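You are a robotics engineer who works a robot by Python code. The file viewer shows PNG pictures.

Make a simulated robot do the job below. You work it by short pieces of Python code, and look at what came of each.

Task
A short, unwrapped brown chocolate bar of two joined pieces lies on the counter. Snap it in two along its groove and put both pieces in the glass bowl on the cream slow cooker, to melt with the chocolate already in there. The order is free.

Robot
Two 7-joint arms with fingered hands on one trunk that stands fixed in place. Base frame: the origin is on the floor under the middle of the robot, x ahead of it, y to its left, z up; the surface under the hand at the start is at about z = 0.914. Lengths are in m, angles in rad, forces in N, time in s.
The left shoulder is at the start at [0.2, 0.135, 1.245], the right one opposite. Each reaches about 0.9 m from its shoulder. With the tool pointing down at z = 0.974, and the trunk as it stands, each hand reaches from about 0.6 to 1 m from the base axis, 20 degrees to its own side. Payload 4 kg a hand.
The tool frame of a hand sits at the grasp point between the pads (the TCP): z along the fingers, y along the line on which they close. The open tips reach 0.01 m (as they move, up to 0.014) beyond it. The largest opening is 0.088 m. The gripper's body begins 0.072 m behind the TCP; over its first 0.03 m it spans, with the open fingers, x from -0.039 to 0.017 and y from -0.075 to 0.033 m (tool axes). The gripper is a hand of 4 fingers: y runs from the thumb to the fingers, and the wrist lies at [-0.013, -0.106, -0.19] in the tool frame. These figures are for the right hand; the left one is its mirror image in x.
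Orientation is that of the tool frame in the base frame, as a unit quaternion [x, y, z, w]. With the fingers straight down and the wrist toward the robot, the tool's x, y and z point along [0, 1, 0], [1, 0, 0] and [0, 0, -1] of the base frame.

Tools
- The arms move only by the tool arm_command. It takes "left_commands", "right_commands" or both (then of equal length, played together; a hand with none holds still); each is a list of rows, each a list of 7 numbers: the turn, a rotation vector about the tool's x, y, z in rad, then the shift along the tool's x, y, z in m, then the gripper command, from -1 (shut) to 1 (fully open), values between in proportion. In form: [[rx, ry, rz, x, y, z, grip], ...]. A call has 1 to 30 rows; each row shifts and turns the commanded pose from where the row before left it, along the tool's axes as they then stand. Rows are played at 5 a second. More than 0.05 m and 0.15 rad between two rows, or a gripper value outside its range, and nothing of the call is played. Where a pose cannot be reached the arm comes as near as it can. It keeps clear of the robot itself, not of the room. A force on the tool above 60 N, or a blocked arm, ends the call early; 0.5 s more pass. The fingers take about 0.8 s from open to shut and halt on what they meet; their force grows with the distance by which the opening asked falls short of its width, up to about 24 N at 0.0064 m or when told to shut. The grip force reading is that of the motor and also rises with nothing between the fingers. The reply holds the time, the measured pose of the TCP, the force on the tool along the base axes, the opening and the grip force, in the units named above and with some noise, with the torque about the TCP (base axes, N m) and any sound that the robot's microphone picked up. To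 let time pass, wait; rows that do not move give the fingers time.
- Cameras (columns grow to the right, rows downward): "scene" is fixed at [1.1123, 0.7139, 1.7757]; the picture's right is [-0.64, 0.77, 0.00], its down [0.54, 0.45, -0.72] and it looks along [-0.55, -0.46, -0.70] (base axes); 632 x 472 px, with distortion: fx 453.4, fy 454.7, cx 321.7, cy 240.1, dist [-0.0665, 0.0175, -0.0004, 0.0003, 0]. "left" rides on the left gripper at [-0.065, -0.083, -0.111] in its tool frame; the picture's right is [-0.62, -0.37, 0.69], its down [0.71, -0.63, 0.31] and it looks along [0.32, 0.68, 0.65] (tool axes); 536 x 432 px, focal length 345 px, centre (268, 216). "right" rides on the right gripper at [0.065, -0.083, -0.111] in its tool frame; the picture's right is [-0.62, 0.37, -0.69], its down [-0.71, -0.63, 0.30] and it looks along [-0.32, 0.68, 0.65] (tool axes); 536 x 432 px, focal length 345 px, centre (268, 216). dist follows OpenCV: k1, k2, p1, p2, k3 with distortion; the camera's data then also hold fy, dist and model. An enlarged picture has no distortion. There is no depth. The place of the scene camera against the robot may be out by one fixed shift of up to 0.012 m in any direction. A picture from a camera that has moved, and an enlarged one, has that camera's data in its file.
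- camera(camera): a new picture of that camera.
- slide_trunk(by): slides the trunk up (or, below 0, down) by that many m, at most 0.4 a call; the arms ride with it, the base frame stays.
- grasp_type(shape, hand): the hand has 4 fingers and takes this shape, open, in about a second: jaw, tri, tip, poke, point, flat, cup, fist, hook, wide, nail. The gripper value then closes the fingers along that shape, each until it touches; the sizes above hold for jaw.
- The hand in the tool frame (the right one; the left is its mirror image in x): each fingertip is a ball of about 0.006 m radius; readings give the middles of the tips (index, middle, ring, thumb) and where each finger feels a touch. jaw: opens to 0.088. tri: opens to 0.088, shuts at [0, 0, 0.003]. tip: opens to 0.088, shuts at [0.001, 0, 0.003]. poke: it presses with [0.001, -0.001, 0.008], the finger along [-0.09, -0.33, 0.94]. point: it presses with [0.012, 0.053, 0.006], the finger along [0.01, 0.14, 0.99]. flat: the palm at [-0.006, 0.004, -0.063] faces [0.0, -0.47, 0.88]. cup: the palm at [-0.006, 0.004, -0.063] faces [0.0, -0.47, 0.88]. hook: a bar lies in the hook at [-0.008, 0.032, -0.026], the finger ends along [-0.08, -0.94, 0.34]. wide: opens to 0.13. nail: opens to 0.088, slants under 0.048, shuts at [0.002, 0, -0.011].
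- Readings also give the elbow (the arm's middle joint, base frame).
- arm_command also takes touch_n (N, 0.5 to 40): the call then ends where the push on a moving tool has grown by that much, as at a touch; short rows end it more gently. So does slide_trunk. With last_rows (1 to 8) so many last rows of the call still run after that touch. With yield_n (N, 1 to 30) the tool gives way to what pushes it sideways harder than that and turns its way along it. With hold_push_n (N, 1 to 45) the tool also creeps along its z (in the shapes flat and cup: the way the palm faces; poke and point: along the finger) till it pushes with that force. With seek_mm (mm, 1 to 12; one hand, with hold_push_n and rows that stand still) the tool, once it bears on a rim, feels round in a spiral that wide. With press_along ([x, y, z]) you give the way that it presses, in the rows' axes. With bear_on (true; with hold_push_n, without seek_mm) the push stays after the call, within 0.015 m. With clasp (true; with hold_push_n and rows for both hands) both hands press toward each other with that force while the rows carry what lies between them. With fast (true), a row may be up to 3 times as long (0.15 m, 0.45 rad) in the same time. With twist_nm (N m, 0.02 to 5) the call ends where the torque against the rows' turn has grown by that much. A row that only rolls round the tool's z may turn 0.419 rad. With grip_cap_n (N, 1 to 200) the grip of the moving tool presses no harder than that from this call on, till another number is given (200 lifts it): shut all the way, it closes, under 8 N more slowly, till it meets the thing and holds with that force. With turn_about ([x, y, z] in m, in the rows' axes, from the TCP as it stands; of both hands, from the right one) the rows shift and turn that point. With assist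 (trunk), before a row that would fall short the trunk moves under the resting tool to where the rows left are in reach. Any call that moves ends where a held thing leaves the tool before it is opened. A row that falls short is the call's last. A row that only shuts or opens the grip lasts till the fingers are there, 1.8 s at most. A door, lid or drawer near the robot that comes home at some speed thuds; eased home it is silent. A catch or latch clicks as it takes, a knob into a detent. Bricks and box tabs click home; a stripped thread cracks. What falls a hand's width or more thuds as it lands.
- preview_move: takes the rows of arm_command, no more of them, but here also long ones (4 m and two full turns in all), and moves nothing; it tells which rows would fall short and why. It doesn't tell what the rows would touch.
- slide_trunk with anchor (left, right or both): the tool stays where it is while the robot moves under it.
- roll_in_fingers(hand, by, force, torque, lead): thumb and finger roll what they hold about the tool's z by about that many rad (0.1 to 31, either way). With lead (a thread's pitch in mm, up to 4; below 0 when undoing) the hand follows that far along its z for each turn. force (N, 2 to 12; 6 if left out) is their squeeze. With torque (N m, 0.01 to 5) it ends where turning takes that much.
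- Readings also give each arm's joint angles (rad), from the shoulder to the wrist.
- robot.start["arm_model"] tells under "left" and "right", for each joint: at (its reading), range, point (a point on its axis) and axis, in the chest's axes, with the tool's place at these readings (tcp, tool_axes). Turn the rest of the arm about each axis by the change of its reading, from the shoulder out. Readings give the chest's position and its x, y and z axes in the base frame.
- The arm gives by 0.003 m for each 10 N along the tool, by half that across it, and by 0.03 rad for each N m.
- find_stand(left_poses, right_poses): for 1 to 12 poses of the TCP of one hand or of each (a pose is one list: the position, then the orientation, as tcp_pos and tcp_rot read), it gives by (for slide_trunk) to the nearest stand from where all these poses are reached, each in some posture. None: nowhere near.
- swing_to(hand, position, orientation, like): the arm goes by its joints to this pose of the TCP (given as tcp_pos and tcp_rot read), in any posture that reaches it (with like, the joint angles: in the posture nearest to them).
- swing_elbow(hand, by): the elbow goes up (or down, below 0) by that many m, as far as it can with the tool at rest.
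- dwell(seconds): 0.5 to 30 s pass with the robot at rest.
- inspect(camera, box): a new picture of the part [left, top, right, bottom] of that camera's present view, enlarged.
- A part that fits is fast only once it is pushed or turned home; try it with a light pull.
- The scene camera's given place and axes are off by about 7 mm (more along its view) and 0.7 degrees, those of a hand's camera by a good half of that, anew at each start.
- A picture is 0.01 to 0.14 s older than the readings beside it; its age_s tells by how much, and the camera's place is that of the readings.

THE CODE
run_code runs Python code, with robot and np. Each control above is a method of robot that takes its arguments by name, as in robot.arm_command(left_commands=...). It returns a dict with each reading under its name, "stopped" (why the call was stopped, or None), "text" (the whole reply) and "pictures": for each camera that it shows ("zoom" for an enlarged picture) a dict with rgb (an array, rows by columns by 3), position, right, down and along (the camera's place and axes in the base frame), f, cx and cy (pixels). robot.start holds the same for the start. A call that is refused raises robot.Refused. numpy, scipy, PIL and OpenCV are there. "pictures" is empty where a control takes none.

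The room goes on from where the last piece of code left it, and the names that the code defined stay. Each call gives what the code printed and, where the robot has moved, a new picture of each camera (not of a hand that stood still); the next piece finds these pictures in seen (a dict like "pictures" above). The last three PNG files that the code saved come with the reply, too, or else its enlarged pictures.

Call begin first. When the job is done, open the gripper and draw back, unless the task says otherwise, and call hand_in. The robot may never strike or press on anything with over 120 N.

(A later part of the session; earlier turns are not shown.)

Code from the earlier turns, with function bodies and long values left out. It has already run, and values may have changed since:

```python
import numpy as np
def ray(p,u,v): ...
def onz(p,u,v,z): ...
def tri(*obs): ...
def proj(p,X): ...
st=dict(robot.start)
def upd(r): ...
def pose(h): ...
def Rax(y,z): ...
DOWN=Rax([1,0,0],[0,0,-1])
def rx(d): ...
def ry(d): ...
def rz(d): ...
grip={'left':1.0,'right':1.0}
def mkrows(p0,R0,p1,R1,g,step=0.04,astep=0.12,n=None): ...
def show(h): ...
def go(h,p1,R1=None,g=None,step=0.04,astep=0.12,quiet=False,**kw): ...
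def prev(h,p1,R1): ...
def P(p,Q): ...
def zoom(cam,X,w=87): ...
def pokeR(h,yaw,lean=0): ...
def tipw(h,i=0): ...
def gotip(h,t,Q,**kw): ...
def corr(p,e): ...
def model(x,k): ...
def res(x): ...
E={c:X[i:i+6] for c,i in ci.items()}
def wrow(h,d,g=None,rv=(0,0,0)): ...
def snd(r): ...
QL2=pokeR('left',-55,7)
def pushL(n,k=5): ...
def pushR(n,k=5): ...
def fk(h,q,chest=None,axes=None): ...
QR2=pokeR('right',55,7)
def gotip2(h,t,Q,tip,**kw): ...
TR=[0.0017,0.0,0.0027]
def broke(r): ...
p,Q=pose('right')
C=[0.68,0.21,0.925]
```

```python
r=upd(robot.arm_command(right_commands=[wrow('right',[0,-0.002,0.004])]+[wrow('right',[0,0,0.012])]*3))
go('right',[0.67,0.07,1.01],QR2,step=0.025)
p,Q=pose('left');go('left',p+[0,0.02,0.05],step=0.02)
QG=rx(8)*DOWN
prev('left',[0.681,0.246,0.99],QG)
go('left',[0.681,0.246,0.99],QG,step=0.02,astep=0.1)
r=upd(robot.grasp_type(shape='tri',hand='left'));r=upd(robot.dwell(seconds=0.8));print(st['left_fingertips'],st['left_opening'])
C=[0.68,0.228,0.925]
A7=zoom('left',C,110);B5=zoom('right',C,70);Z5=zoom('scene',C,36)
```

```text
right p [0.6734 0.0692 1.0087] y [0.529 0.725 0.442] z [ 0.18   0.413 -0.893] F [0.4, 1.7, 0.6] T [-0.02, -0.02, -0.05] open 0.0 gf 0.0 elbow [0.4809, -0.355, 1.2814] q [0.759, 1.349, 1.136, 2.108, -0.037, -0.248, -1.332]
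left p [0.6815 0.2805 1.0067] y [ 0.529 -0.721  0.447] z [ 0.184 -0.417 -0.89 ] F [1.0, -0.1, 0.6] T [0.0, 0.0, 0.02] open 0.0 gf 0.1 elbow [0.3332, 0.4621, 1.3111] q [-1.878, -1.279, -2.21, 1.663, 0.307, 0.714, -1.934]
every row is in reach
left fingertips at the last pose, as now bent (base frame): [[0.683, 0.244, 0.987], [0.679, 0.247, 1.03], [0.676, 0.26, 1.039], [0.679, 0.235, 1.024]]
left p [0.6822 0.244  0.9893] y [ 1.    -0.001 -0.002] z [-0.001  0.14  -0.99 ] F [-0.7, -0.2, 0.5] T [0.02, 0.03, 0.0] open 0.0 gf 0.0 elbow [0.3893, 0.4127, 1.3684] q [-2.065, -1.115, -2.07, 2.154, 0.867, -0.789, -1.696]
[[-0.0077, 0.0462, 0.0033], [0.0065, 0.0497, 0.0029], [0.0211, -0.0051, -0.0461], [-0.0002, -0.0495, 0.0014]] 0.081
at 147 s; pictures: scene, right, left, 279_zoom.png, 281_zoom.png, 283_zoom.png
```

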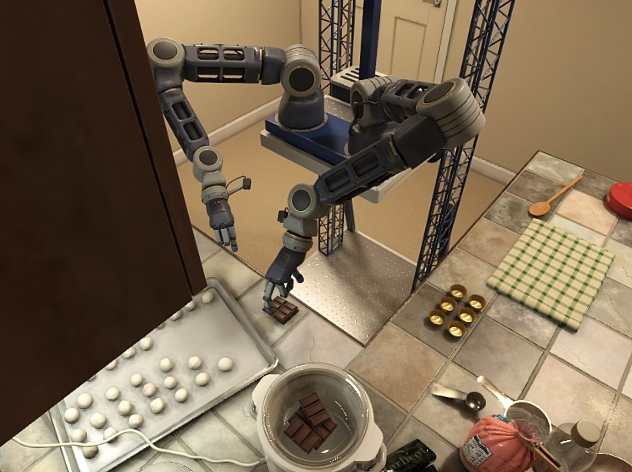

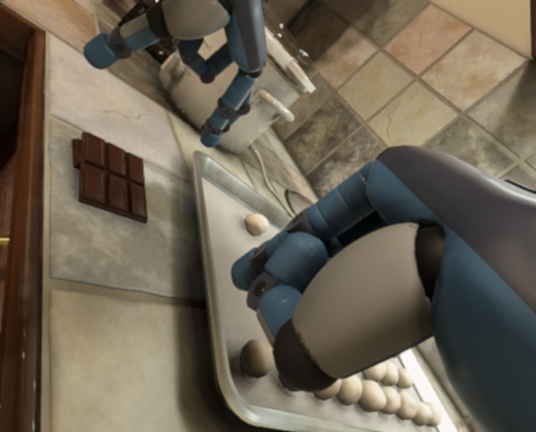

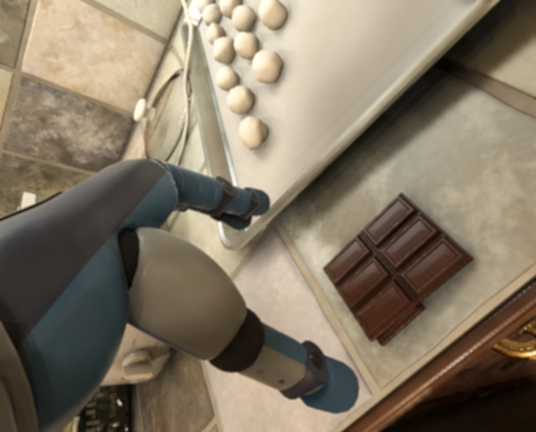

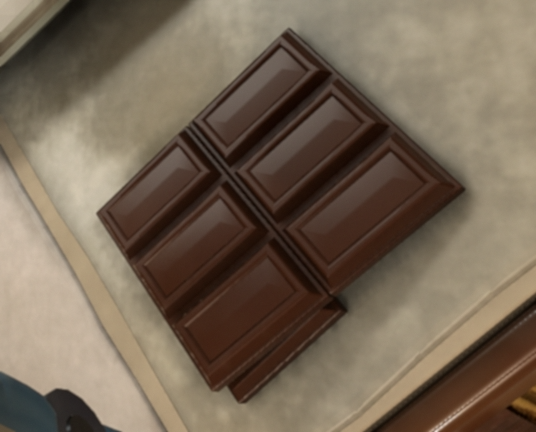

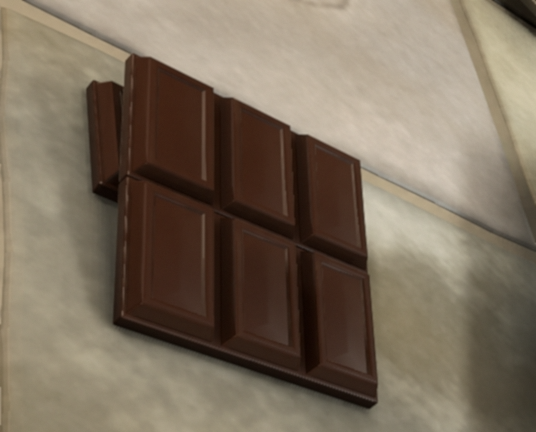

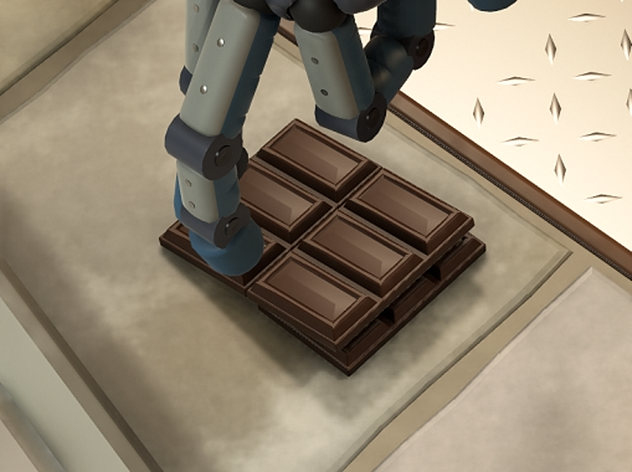

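```python
a=corr(A7,E['left']);b=corr(B5,E['right']);s=corr(Z5,E['scene'])
print('flt',tri((a,289,28),(b,377,396),(s,160,236)))
print('nlt',tri((a,463,186),(b,116,314),(s,296,119)))
print('nht',tri((a,212,388),(b,131,54),(s,473,220)))
print('fht',tri((a,97,213),(s,330,343)))
print('Pnhb',tri((a,243,404),(b,87,88),(s,486,251)),'Pnlb',tri((a,347,311),(b,93,191)))
go('left',[0.681,0.245,0.95],QG,g=0.7,step=0.015)
r=upd(robot.dwell(seconds=0.6));print(st['left_fingertips'],st['left_opening'])
print([tipw('left',i) for i in (0,1,3)])
A7=zoom('left',C,130);B5=zoom('right',[0.68,0.24,0.935],70);Z5=zoom('scene',C,36)
```

```text
flt (array([0.7094, 0.1957, 0.9177]), [0.0006, 0.0006, 0.0004])
nlt (array([0.6561, 0.1951, 0.9162]), [0.0002, 0.0006, 0.0005])
nht (array([0.6561, 0.2617, 0.927 ]), [0.0003, 0.0007, 0.0004])
fht (array([0.7098, 0.261 , 0.9279]), [0.0009, 0.0009])
Pnhb (array([0.6543, 0.2644, 0.9137]), [0.0004, 0.0003, 0.0006]) Pnlb (array([0.654 , 0.2307, 0.914 ]), [0.0, 0.0])
left p [0.6815 0.2457 0.9506] y [ 1.     0.002 -0.004] z [-0.004  0.14  -0.99 ] F [-0.3, -0.8, 0.6] T [0.0, 0.02, 0.0] open 0.0746 gf 0.0 elbow [0.3967, 0.4202, 1.334] q [-2.084, -1.216, -2.126, 2.135, 0.745, -0.829, -1.648]
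[[-0.0072, 0.043, 0.0036], [0.0082, 0.0428, 0.0032], [0.0212, -0.0067, -0.0469], [0.0001, -0.0441, 0.0021]] 0.0745
[array([0.7244, 0.2392, 0.946 ]), array([0.7242, 0.2544, 0.9485]), array([0.6373, 0.2461, 0.9488])]
at 150 s; pictures: scene, left, 288_zoom.png, 290_zoom.png, 292_zoom.png
```

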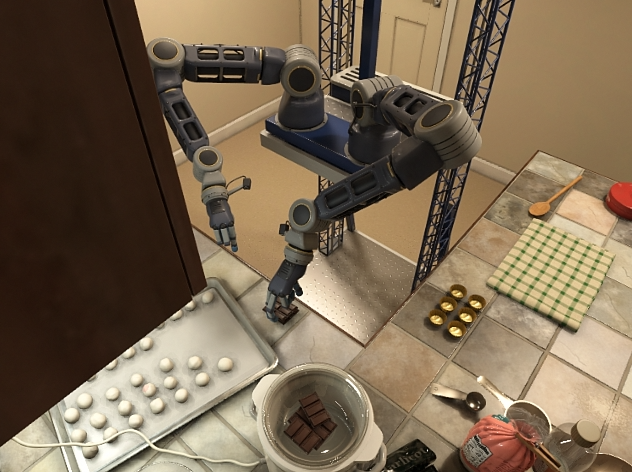

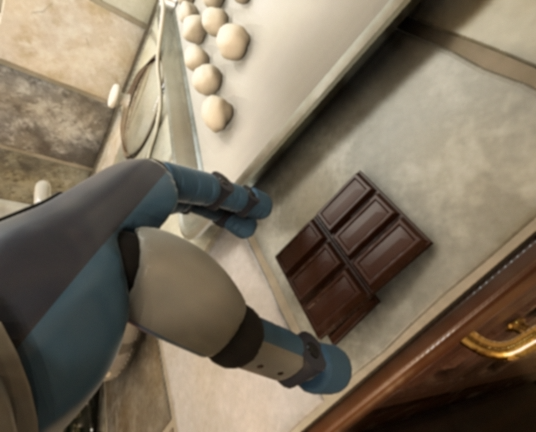

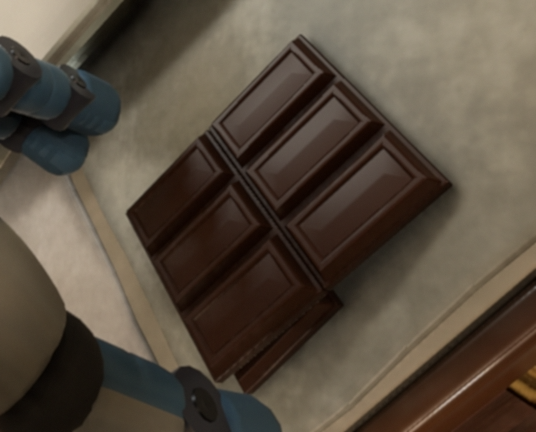

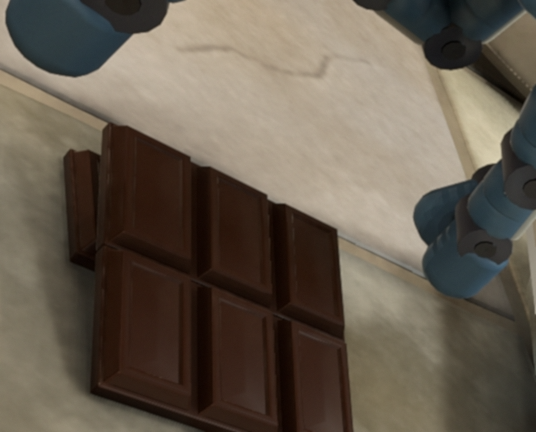

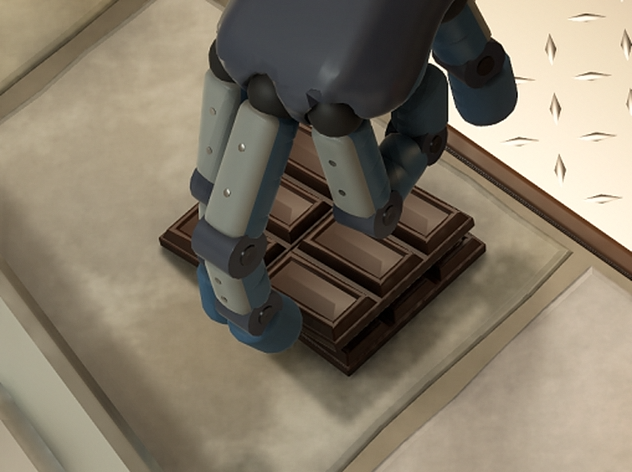

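```python
go('left',[0.6828,0.245,0.936],QG,g=0.5,step=0.005)
r=upd(robot.dwell(seconds=0.6));print(st['left_fingertips'],st['left_opening'])
tz=np.mean([tipw('left',i)[2] for i in (0,1,3)])
p,Q=pose('left')
go('left',[0.6828,0.245,p[2]+0.9250-tz],QG,step=0.002,touch_n=3)
print([tipw('left',i) for i in (0,1,3)])
A7=zoom('left',C,130);B5=zoom('right',[0.68,0.24,0.93],70);Z5=zoom('scene',C,36)
```

```text
left p [0.6831 0.2449 0.934 ] y [ 1.     0.003 -0.003] z [-0.003  0.141 -0.99 ] F [0.0, 0.8, -0.9] T [0.02, 0.02, 0.01] open 0.0616 gf 0.1 elbow [0.4022, 0.4227, 1.3188] q [-2.098, -1.255, -2.147, 2.115, 0.707, -0.838, -1.637]
[[-0.0062, 0.0386, 0.0031], [0.0062, 0.0384, 0.0031], [0.0211, -0.0058, -0.046], [0.0003, -0.0388, 0.0024]] 0.067
left p [0.6831 0.2457 0.9292] y [ 1.     0.002 -0.004] z [-0.004  0.14  -0.99 ] F [-0.2, -0.2, 0.2] T [0.01, 0.04, 0.04] open 0.067 gf 0.0 elbow [0.403, 0.4218, 1.3118] q [-2.1, -1.269, -2.154, 2.107, 0.693, -0.838, -1.635]
[array([0.7217, 0.2401, 0.9251]), array([0.7215, 0.2523, 0.9268]), array([0.6443, 0.2463, 0.927 ])]
at 153 s; pictures: scene, left, 298_zoom.png, 300_zoom.png, 302_zoom.png
```

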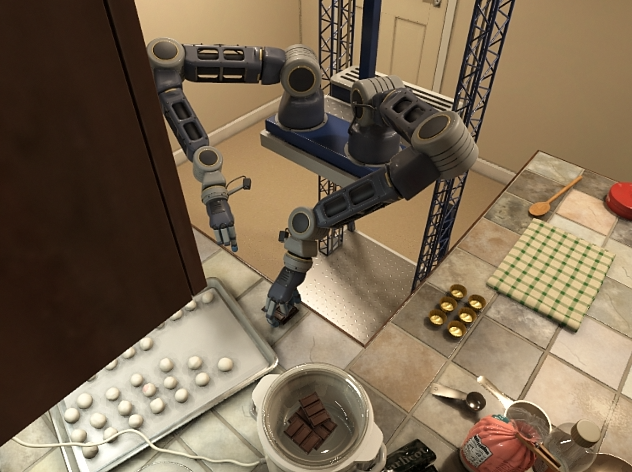

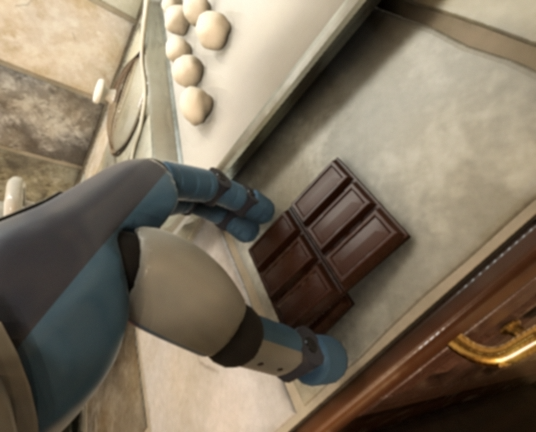

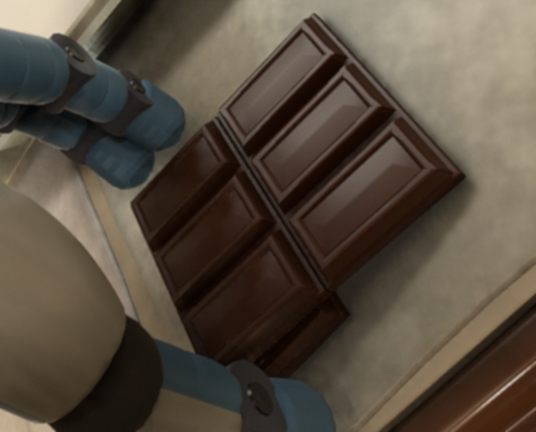

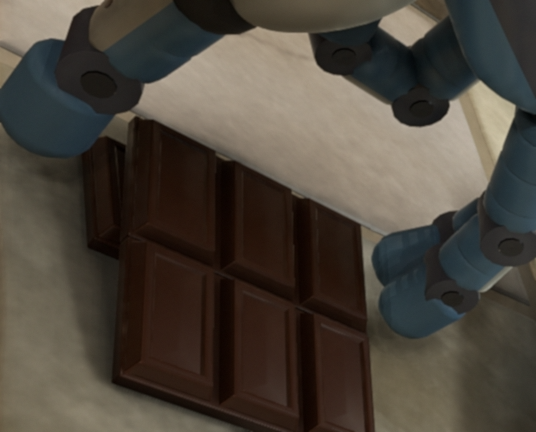

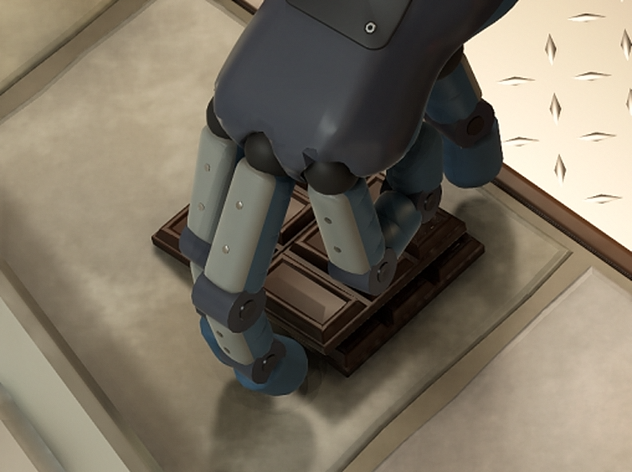

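```python
r=upd(robot.arm_command(left_commands=[wrow('left',[0.0005,0,-0.0018]),wrow('left',[0,0,0])]))
grip['left']=-1.0
r=upd(robot.arm_command(left_commands=[[0,0,0,0,0,0,-1.0]]*5,grip_cap_n=7));print(r['text'])
r=upd(robot.arm_command(left_commands=[wrow('left',[0,0,0.004])]*4));show('left');print(st['left_fingertips'],r.get('left_touch'),r['stopped'])
A7=zoom('left',[0.68,0.228,0.94],130);B5=zoom('right',[0.68,0.24,0.935],70);Z5=zoom('scene',C,36)
```

```text
time_s: 155.9
left_tcp_pos: [0.6837, 0.2453, 0.9284]
left_tcp_rot: [0.705, 0.706, 0.049, -0.05]
left_force: [-0.4, -0.2, 0.8]
left_mean force: [0.07, -0.08, 0.1]
left_ft_torque: [-0.01, -0.07, 0.04]
left_opening: 0.0489
left_gripper_force: 7.0
left_shape: tri
left_fingertips: [[-0.007, 0.0296, 0.0043], [0.0063, 0.0304, 0.0026], [0.0215, -0.0057, -0.0527], [-0.0001, -0.0329, 0.0014]]
left_touch: [[-0.0071, 0.0259, 0.0043], [0.0075, 0.0255, 0.0037], -, [0.0002, -0.0278, 0.0027]]
left_joint angles: [-2.101, -1.272, -2.155, 2.105, 0.689, -0.84, -1.634]
left_elbow: [0.4036, 0.4213, 1.3155]
right_tcp_pos: [0.671, 0.0696, 1.0092]
right_tcp_rot: [0.291, 0.928, 0.23, 0.025]
right_force: [0.0, 1.4, -0.2]
right_mean force: [-0.03, -0.04, 0.1]
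right_ft_torque: [0.01, 0.0, -0.03]
right_opening: 0.0
right_gripper_force: 0.1
right_shape: poke
right_fingertips: [[0.0024, 0.0001, 0.0023], [-0.007, -0.0026, -0.0396], [-0.0215, -0.0059, -0.0468], [0.0047, -0.0024, -0.0355]]
right_joint angles: [0.756, 1.372, 1.126, 2.101, -0.051, -0.255, -1.34]
right_elbow: [0.4817, -0.3556, 1.285]
left joints allow a turn about the tool's z of: [0.524, -0.524]
trunk travel left (down, up): [-0.682, 0.088]
chest position: [0.2024, 0.0, 1.2263]
chest axes: [[1.0, 0.0, -0.0016], [0.0, 1.0, -0.0001], [0.0016, 0.0001, 1.0]]
left p [0.6833 0.2455 0.9441] y [ 1.     0.002 -0.003] z [-0.003  0.141 -0.99 ] F [0.5, 0.0, 0.2] T [0.0, -0.04, 0.03] open 0.0492 gf 6.7 elbow [0.3976, 0.4213, 1.3283] q [-2.094, -1.23, -2.14, 2.121, 0.73, -0.826, -1.642]
[[-0.007, 0.0296, 0.0043], [0.0063, 0.0304, 0.0026], [0.0212, -0.0037, -0.0557], [-0.0001, -0.0329, 0.0014]] [[-0.0071, 0.0258, 0.0043], [0.007, 0.0261, 0.0028], None, [-0.0005, -0.0283, 0.0017]] None
at 157 s; pictures: scene, left, 308_zoom.png, 310_zoom.png, 312_zoom.png
```

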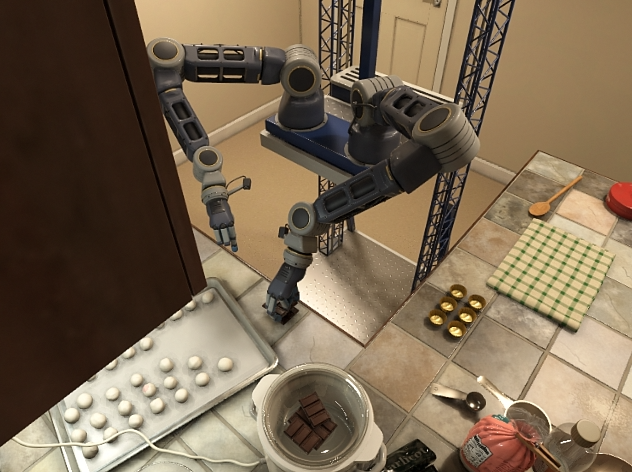

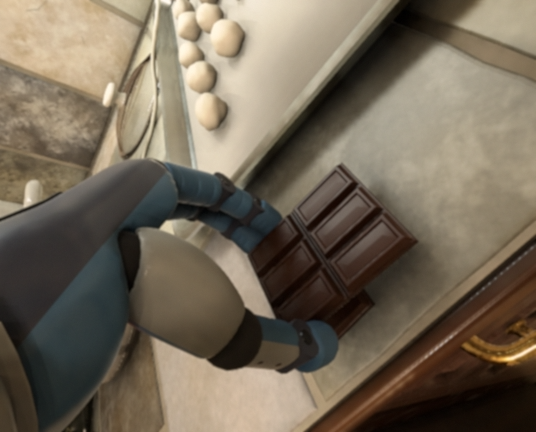

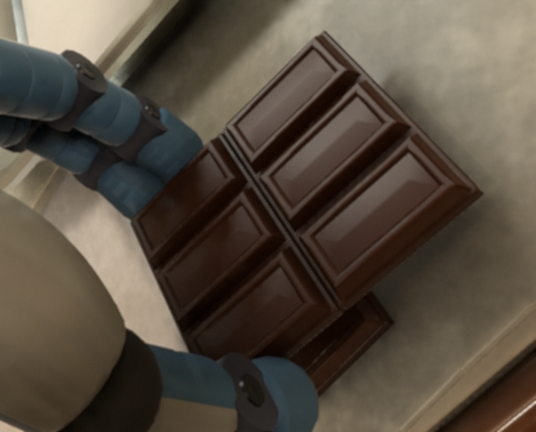

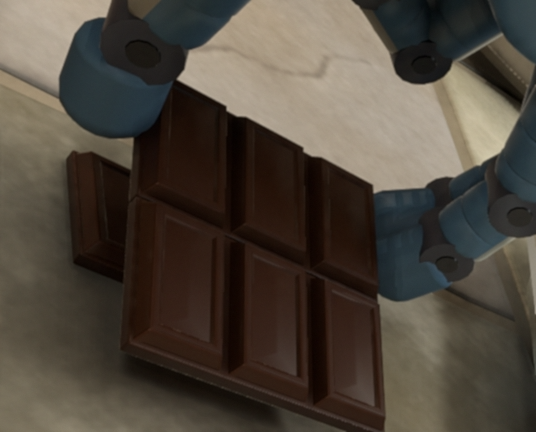

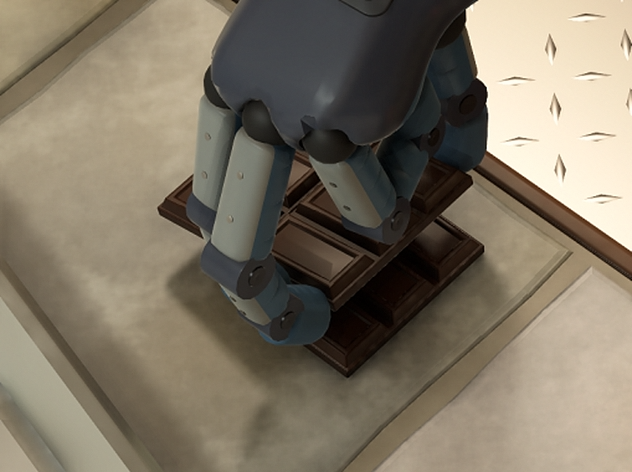

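```python
QG2=rx(4.5)*DOWN
go('left',[0.6825,0.2215,0.940],QG2,step=0.006,astep=0.03)
r=go('left',[0.6825,0.2215,0.922],QG2,step=0.0015,touch_n=1.5)
C=[0.68,0.205,0.922]
A7=zoom('left',C,130);B5=zoom('right',C,80);Z5=zoom('scene',C,36)
```

```text
left p [0.6813 0.2206 0.9396] y [ 1.   -0.    0.01] z [ 0.01   0.075 -0.997] F [-0.8, 0.9, -0.3] T [-0.01, -0.02, -0.02] open 0.0486 gf 7.0 elbow [0.4049, 0.4203, 1.3157] q [-2.101, -1.265, -2.119, 2.136, 0.709, -0.824, -1.599]
STOP stopped in row 12 (left hand): the force on the tool changed by as much as was asked; the commanded pose now lies on the row's line, as far along as the tool got
left p [0.6832 0.2239 0.9243] y [ 1.     0.002 -0.003] z [-0.003  0.082 -0.997] F [0.9, 0.6, 1.2] T [-0.01, 0.04, -0.02] open 0.0484 gf 6.4 elbow [0.4084, 0.421, 1.3051] q [-2.114, -1.295, -2.145, 2.112, 0.689, -0.822, -1.6]
at 162 s; pictures: scene, left, 317_zoom.png, 319_zoom.png, 321_zoom.png
```

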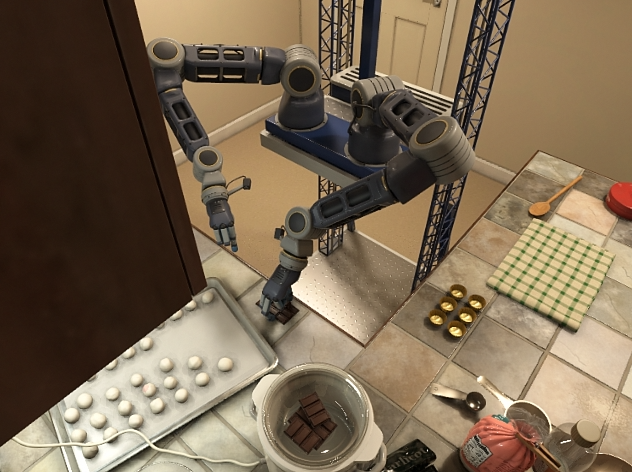

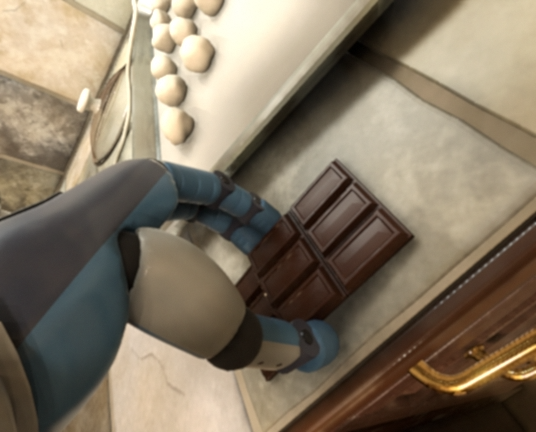

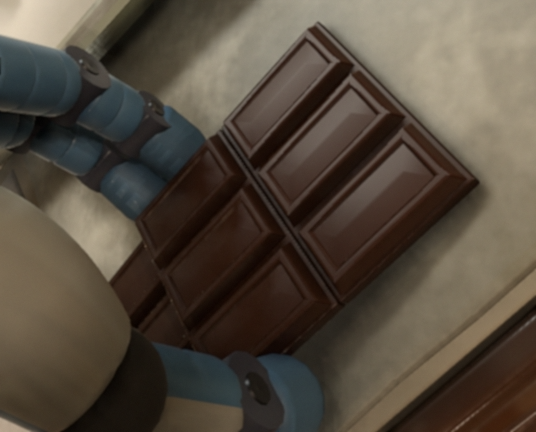

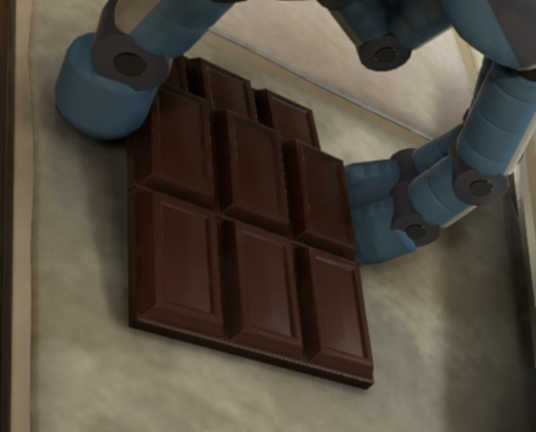

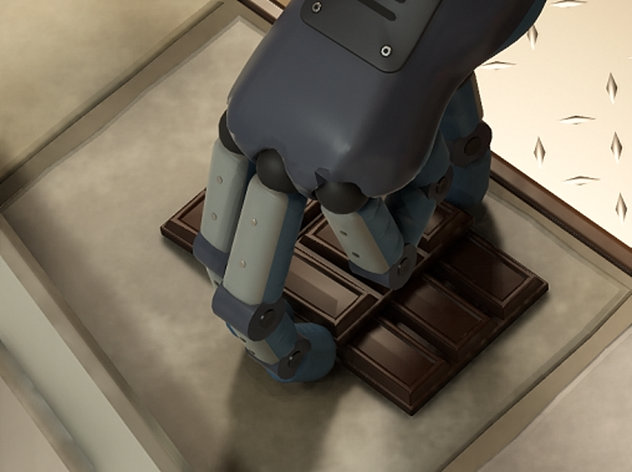

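```python
r=upd(robot.arm_command(left_commands=[wrow('left',[0,0,0.002]),wrow('left',[0,-0.0022,0]),wrow('left',[0,0,0])]))
r=upd(robot.arm_command(left_commands=[wrow('left',[0,0,-0.0007])]*5,touch_n=1.5));show('left')
grip['left']=0.55
r=upd(robot.arm_command(left_commands=[[0,0,0,0,0,0,0.55]]*4));print(st['left_opening'])
r=upd(robot.arm_command(left_commands=[wrow('left',[0,0,0.006])]*2+[wrow('left',[0,0,0.02])]*2))
go('left',[0.68,0.31,1.01],QL2,step=0.02,astep=0.1)
A7=zoom('left',C,90);B5=zoom('right',C,80);Z5=zoom('scene',C,36)
```

```text
left p [0.6835 0.2213 0.9243] y [ 1.     0.002 -0.004] z [-0.004  0.081 -0.997] F [0.4, -0.6, 1.3] T [0.01, 0.01, 0.01] open 0.0497 gf 7.1 elbow [0.4119, 0.4168, 1.3066] q [-2.121, -1.295, -2.143, 2.112, 0.691, -0.827, -1.595]
0.0689
left p [0.6791 0.3097 1.0109] y [ 0.524 -0.727  0.443] z [ 0.178 -0.415 -0.892] F [0.9, -0.1, -0.5] T [-0.02, 0.02, -0.05] open 0.0689 gf 0.0 elbow [0.3404, 0.4597, 1.3213] q [-1.894, -1.257, -2.285, 1.585, 0.367, 0.819, -1.993]
at 169 s; pictures: scene, left, 329_zoom.png, 331_zoom.png, 333_zoom.png
```

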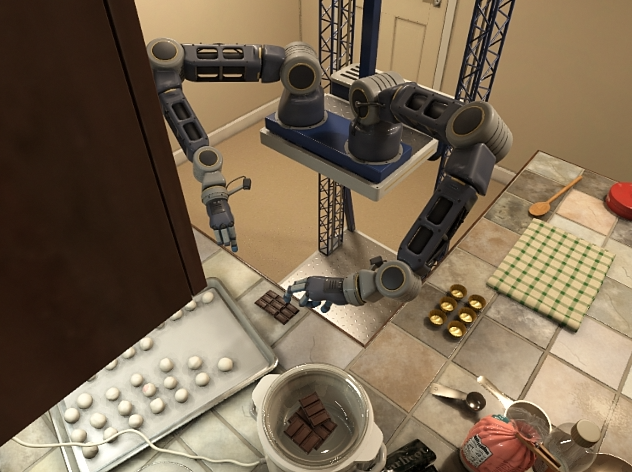

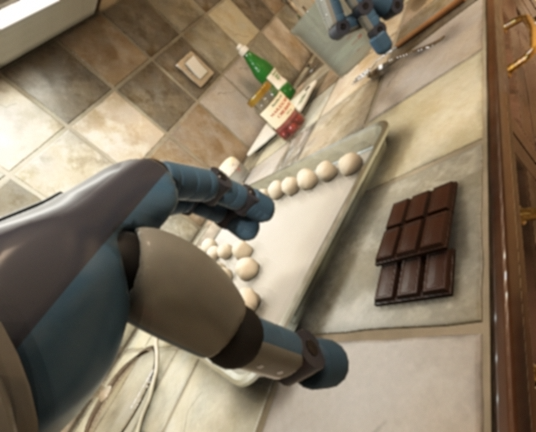

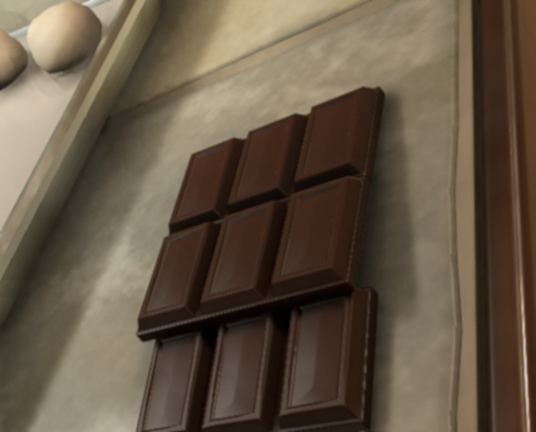

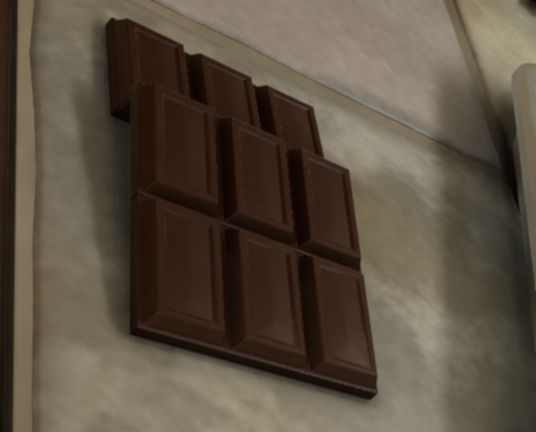

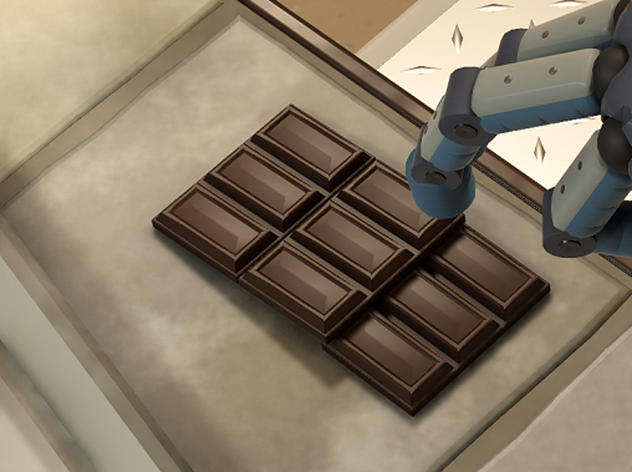

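```python
a=corr(A7,E['left']);b=corr(B5,E['right']);s=corr(Z5,E['scene'])
fl=tri((b,376,389),(s,152,221));nl=tri((a,381,88),(b,133,326),(s,291,104));print(fl,nl)
fg=tri((b,361,270),(s,239,277));ng=tri((a,371,179),(b,135,196),(s,375,155));print(fg,ng)
print('fh',tri((a,138,331),(s,326,338)),'Pfl',onz(s,323,349,0.914))
G=(fg[0]+ng[0])/2;print(G)
gotip2('right',[G[0],G[1]-0.005,0.96],QR2,TR,step=0.02)
gotip2('right',[G[0],G[1]-0.005,0.936],QR2,TR,step=0.005)
gotip2('right',[G[0],G[1]-0.005,0.933],QR2,TR,step=0.002)
r=upd(robot.arm_command(right_commands=[wrow('right',[0,0,-0.001])]*12,touch_n=2.5));print(tipw('right'),st['right_force'],st['right_fingertips'][0])
r=pushR(8,4)
p,Q=pose('right');print('contact',p+Q.apply(st['right_touch'][0]))
A7=zoom('left',C,70);B5=zoom('right',C,110);Z5=zoom('scene',C,36)
```

```text
(array([0.7088, 0.1688, 0.9178]), [0.0003, 0.0003]) (array([0.6547, 0.1682, 0.916 ]), [0.0007, 0.0003, 0.0007])
(array([0.7085, 0.2024, 0.9214]), [0.0003, 0.0003]) (array([0.6544, 0.2012, 0.9189]), [0.0015, 0.0007, 0.0012])
fh (array([0.7083, 0.234 , 0.922 ]), [0.0002, 0.0002]) Pfl [0.7076 0.2317 0.914 ]
[0.6815 0.2018 0.9201]
right p [0.682  0.1942 0.9633] y [0.529 0.725 0.442] z [ 0.18   0.413 -0.893] F [0.0, -0.5, -0.4] T [-0.03, 0.02, -0.01] open 0.0 gf 0.0 elbow [0.5458, -0.2472, 1.2354] q [0.405, 1.518, 1.089, 1.89, -0.019, -0.421, -1.346]
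right p [0.6839 0.195  0.9382] y [0.529 0.726 0.439] z [ 0.178  0.411 -0.894] F [0.4, -0.8, 0.1] T [-0.01, -0.03, 0.06] open 0.0 gf 0.0 elbow [0.5446, -0.246, 1.2137] q [0.4, 1.583, 1.073, 1.85, -0.072, -0.414, -1.349]
right p [0.6814 0.1958 0.935 ] y [0.519 0.73  0.446] z [ 0.179  0.417 -0.891] F [0.3, -0.9, -0.4] T [0.0, 0.0, -0.02] open 0.0 gf 0.1 elbow [0.5435, -0.2476, 1.206] q [0.407, 1.599, 1.075, 1.85, -0.093, -0.408, -1.354]
[0.6808 0.197  0.9268] [-0.3, 0.6, 0.8] [0.0023, -0.0001, 0.0034]
R 8 L [0.6944 0.2744 1.0272] [0.5, -1.1, 0.3] R [0.6814 0.1975 0.9274] [-2.1, -2.0, 10.4] [0.002, 0.0012, 0.0032] None []
contact [0.682  0.203  0.9234]
at 177 s; pictures: scene, right, 341_zoom.png, 343_zoom.png, 345_zoom.png
```

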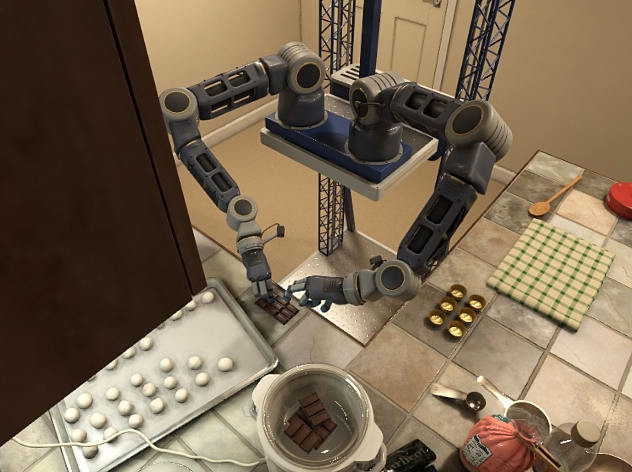

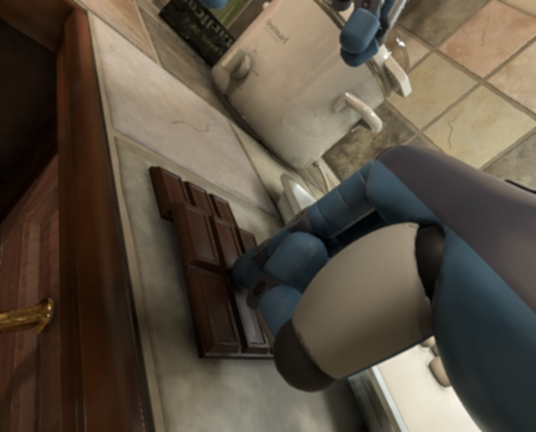

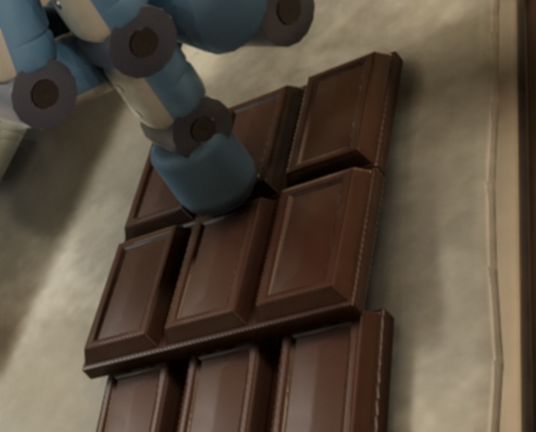

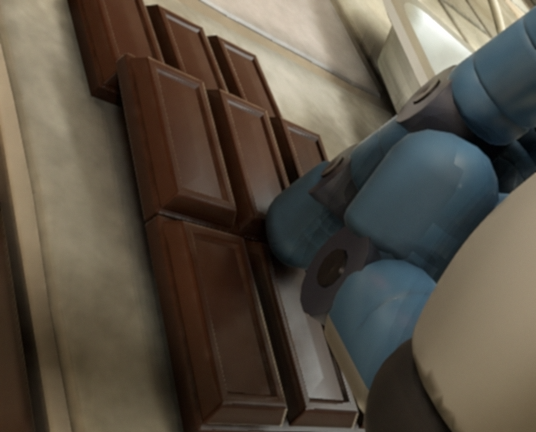

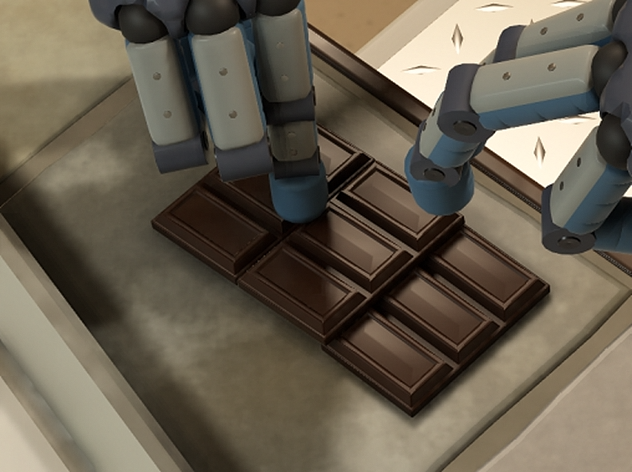

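```python
for n in (15,21,27,33,39,45):
    r=pushR(n,3)
    if snd(r) or r['stopped'] or tipw('right')[2]<0.9245 or st['right_fingertips'][0][1]<-0.0025: break
print(r['text'])
A7=zoom('left',C,70);B5=zoom('right',C,110);Z5=zoom('scene',C,36)
```

```text
R 15 L [0.6944 0.2744 1.0272] [-0.3, 0.6, -0.7] R [0.6809 0.1975 0.9279] [-1.8, -0.7, 14.8] [0.0026, 0.0, 0.0019] None []
R 21 L [0.6944 0.2736 1.0261] [-0.2, 0.7, 0.5] R [0.6824 0.1955 0.9236] [-2.2, -1.9, 16.4] [0.0013, -0.0014, 0.002] None ['heard: pop']
time_s: 179.6
left_tcp_pos: [0.679, 0.3084, 1.0103]
left_tcp_rot: [0.929, 0.288, 0.025, 0.231]
left_force: [-0.2, 0.7, 0.5]
left_mean force: [0.11, 0.03, -0.1]
left_ft_torque: [-0.01, 0.0, -0.01]
left_opening: 0.0689
left_gripper_force: 0.1
left_shape: tri
left_fingertips: [[-0.0076, 0.0404, 0.0031], [0.0061, 0.0399, 0.004], [0.0214, -0.0062, -0.0469], [-0.0005, -0.0411, 0.0034]]
left_joint angles: [-1.899, -1.251, -2.293, 1.588, 0.382, 0.819, -2.002]
left_elbow: [0.3402, 0.4572, 1.3226]
right_tcp_pos: [0.6838, 0.195, 0.9259]
right_tcp_rot: [0.286, 0.928, 0.236, 0.026]
right_force: [-2.2, -1.9, 16.4]
right_mean force: [-2.3, -1.37, 17.21]
right_still pressing with: 21
right_ft_torque: [0.11, 0.03, 0.02]
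right_opening: 0.0
right_gripper_force: 0.0
right_shape: poke
right_fingertips: [[0.0013, -0.0014, 0.002], [-0.007, -0.0026, -0.0396], [-0.0215, -0.0059, -0.0468], [0.0049, -0.0042, -0.035]]
right_touch: [[0.0026, 0.0025, 0.0063], -, -, -]
right_joint angles: [0.412, 1.632, 1.073, 1.831, -0.127, -0.4, -1.353]
right_elbow: [0.5429, -0.2477, 1.1984]
right joints allow a turn about the tool's z of: [5.76, -3.316]
trunk travel left (down, up): [-0.689, 0.081]
chest position: [0.2013, -0.0008, 1.2343]
chest axes: [[1.0, 0.0, -0.0012], [0.0, 1.0, -0.0002], [0.0012, 0.0002, 1.0]]
heard: pop
at 180 s; pictures: scene, right, 350_zoom.png, 352_zoom.png, 354_zoom.png
```

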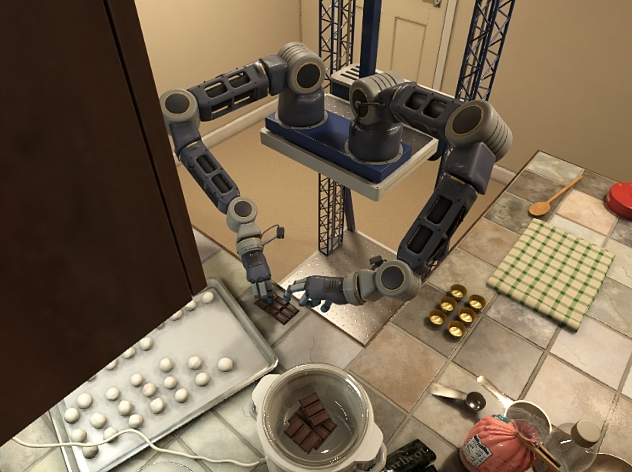

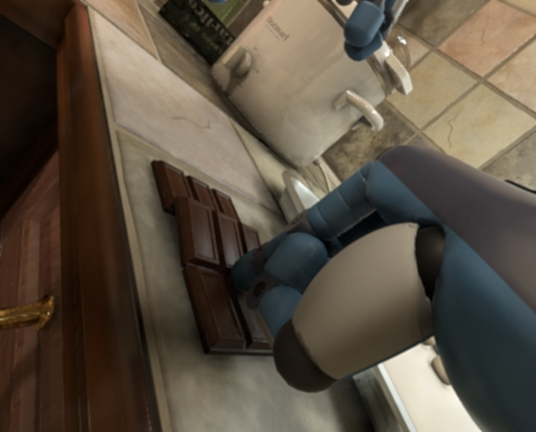

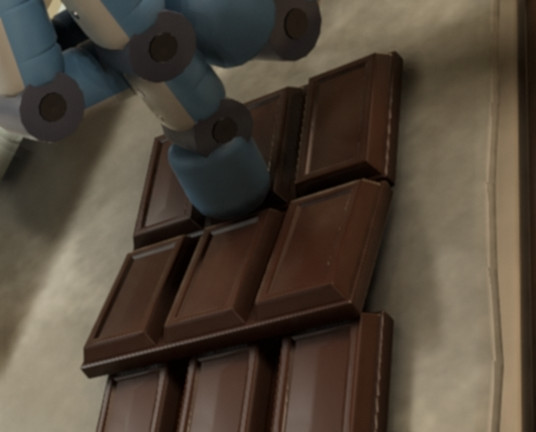

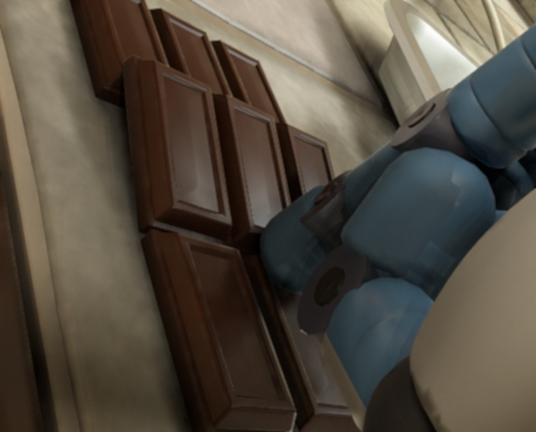

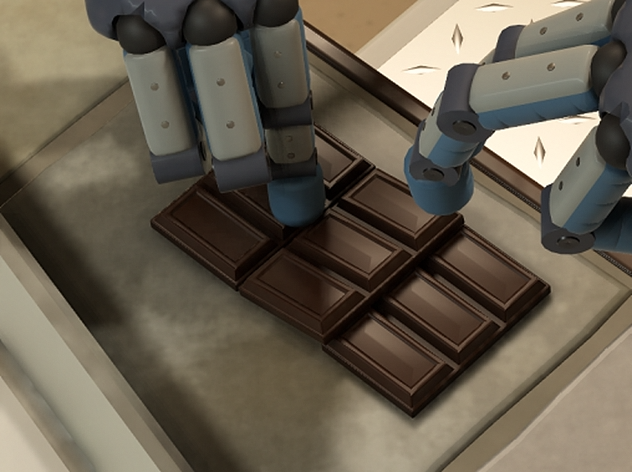

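```python
r=upd(robot.arm_command(right_commands=[wrow('right',[0,0,0.002])]*6+[wrow('right',[0,0,0.012])]*3))
go('right',[0.67,0.04,1.02],QR2,step=0.025)
QG=rx(8)*DOWN
go('left',[0.682,0.219,0.985],QG,step=0.02,astep=0.1)
A7=zoom('left',C,110);B5=zoom('right',C,70);Z5=zoom('scene',C,36)
```

```text
right p [0.6688 0.0407 1.0214] y [0.526 0.724 0.446] z [ 0.185  0.415 -0.891] F [0.4, 0.6, 0.1] T [0.04, 0.02, -0.01] open 0.0 gf 0.0 elbow [0.4614, -0.3775, 1.2942] q [0.841, 1.358, 1.126, 2.128, -0.152, -0.201, -1.271]
left p [0.6812 0.219  0.985 ] y [1.    0.001 0.   ] z [-0.     0.138 -0.99 ] F [-0.2, -0.1, -0.5] T [-0.02, -0.01, -0.02] open 0.0689 gf 0.1 elbow [0.4048, 0.4033, 1.3676] q [-2.136, -1.169, -2.101, 2.162, 0.796, -0.859, -1.606]
at 187 s; pictures: scene, right, left, 360_zoom.png, 362_zoom.png, 364_zoom.png
```

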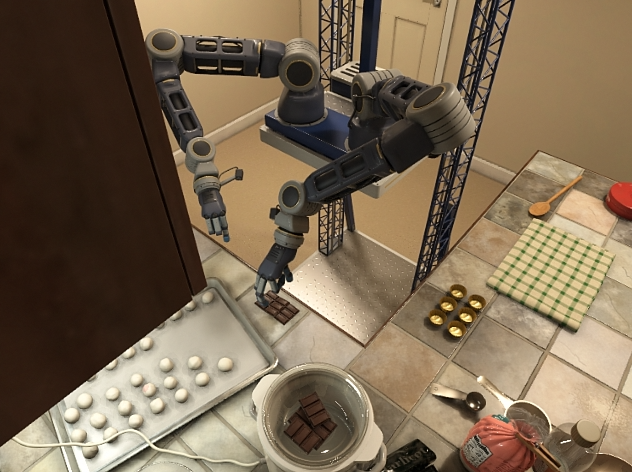

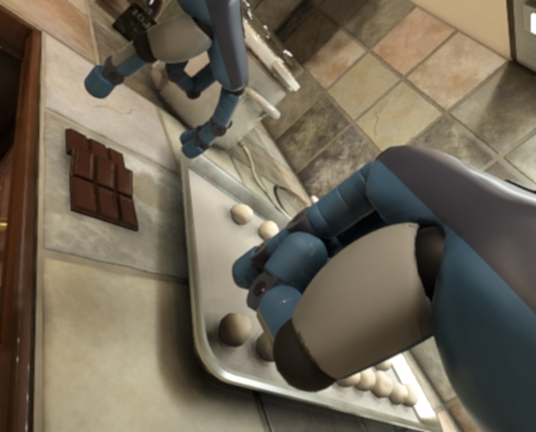

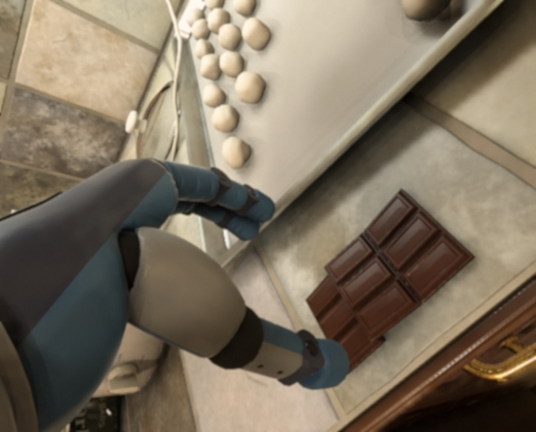

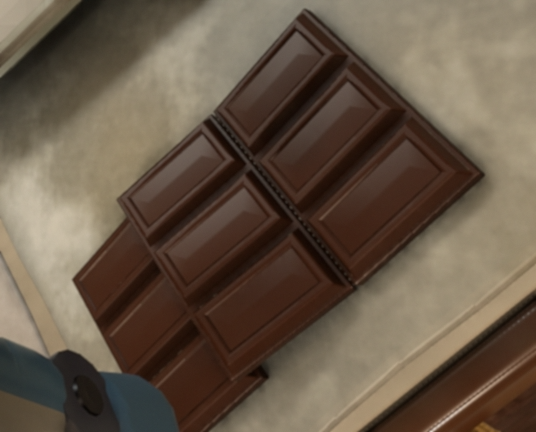

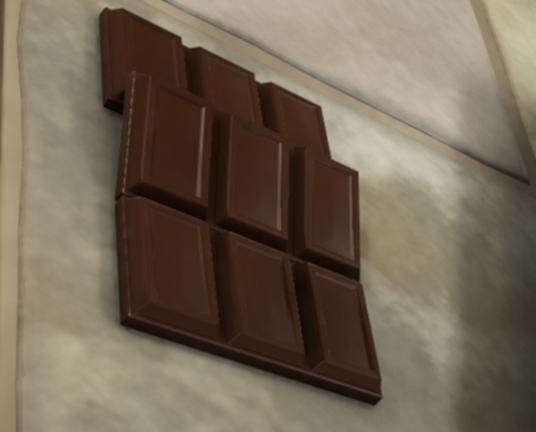

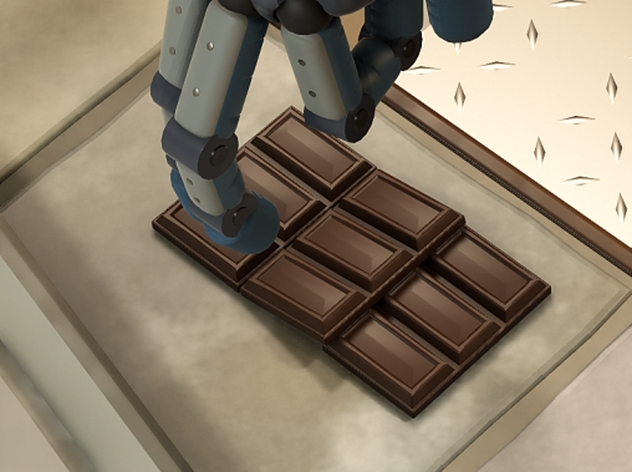

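```python
a=corr(A7,E['left']);b=corr(B5,E['right']);s=corr(Z5,E['scene'])
print('nh',tri((a,231,380),(b,131,71),(s,464,218)),'fh',tri((a,117,201),(s,327,338)))
print('ng',tri((a,355,288),(b,117,197),(s,377,168)),'fg',tri((a,213,115),(b,360,278),(s,241,287)))
print('nl',tri((a,483,172),(b,121,315),(s,292,106)),'fl',tri((a,306,9),(b,381,393),(s,151,222)))
QG=rx(5)*DOWN
go('left',[0.682,0.2185,0.945],QG,step=0.015)
go('left',[0.682,0.2185,0.932],QG,step=0.004)
r=go('left',[0.682,0.2185,0.919],QG,step=0.001,touch_n=1.5)
print([tipw('left',i) for i in (0,1,3)],r.get('left_touch'))
A7=zoom('left',C,130);B5=zoom('right',C,70);Z5=zoom('scene',C,36)
```

```text
nh (array([0.6553, 0.2353, 0.9226]), [0.0008, 0.0013, 0.0008]) fh (array([0.7085, 0.2346, 0.9225]), [0.0002, 0.0002])
ng (array([0.6548, 0.2016, 0.916 ]), [0.0005, 0.0008, 0.0006]) fg (array([0.7081, 0.2023, 0.9179]), [0.0018, 0.0019, 0.001])
nl (array([0.6544, 0.1676, 0.9163]), [0.0013, 0.0012, 0.0007]) fl (array([0.7083, 0.1679, 0.9174]), [0.0015, 0.0015, 0.0009])
left p [0.6816 0.2192 0.9463] y [ 1.     0.003 -0.001] z [-0.002  0.089 -0.996] F [-0.6, -0.1, 0.5] T [-0.03, -0.01, 0.03] open 0.0689 gf 0.2 elbow [0.4149, 0.4173, 1.3314] q [-2.135, -1.276, -2.149, 2.122, 0.695, -0.836, -1.578]
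left p [0.6835 0.2177 0.9317] y [ 1.     0.003 -0.001] z [-0.002  0.089 -0.996] F [0.3, -0.4, 0.2] T [-0.01, 0.01, -0.01] open 0.0689 gf 0.1 elbow [0.417, 0.415, 1.3191] q [-2.145, -1.312, -2.166, 2.105, 0.658, -0.845, -1.567]
STOP stopped in row 10 (left hand): the force on the tool changed by as much as was asked; the commanded pose now lies on the row's line, as far along as the tool got
left p [0.6826 0.2182 0.9247] y [ 1.    -0.003 -0.   ] z [ 0.     0.085 -0.996] F [0.2, 0.7, -0.7] T [0.0, 0.0, -0.03] open 0.0682 gf 0.0 elbow [0.4176, 0.4208, 1.3063] q [-2.14, -1.332, -2.176, 2.101, 0.634, -0.841, -1.564]
[array([0.723 , 0.2108, 0.921 ]), array([0.7226, 0.2259, 0.9222]), array([0.6415, 0.2181, 0.9213])] None
at 191 s; pictures: scene, left, 370_zoom.png, 372_zoom.png, 374_zoom.png
```

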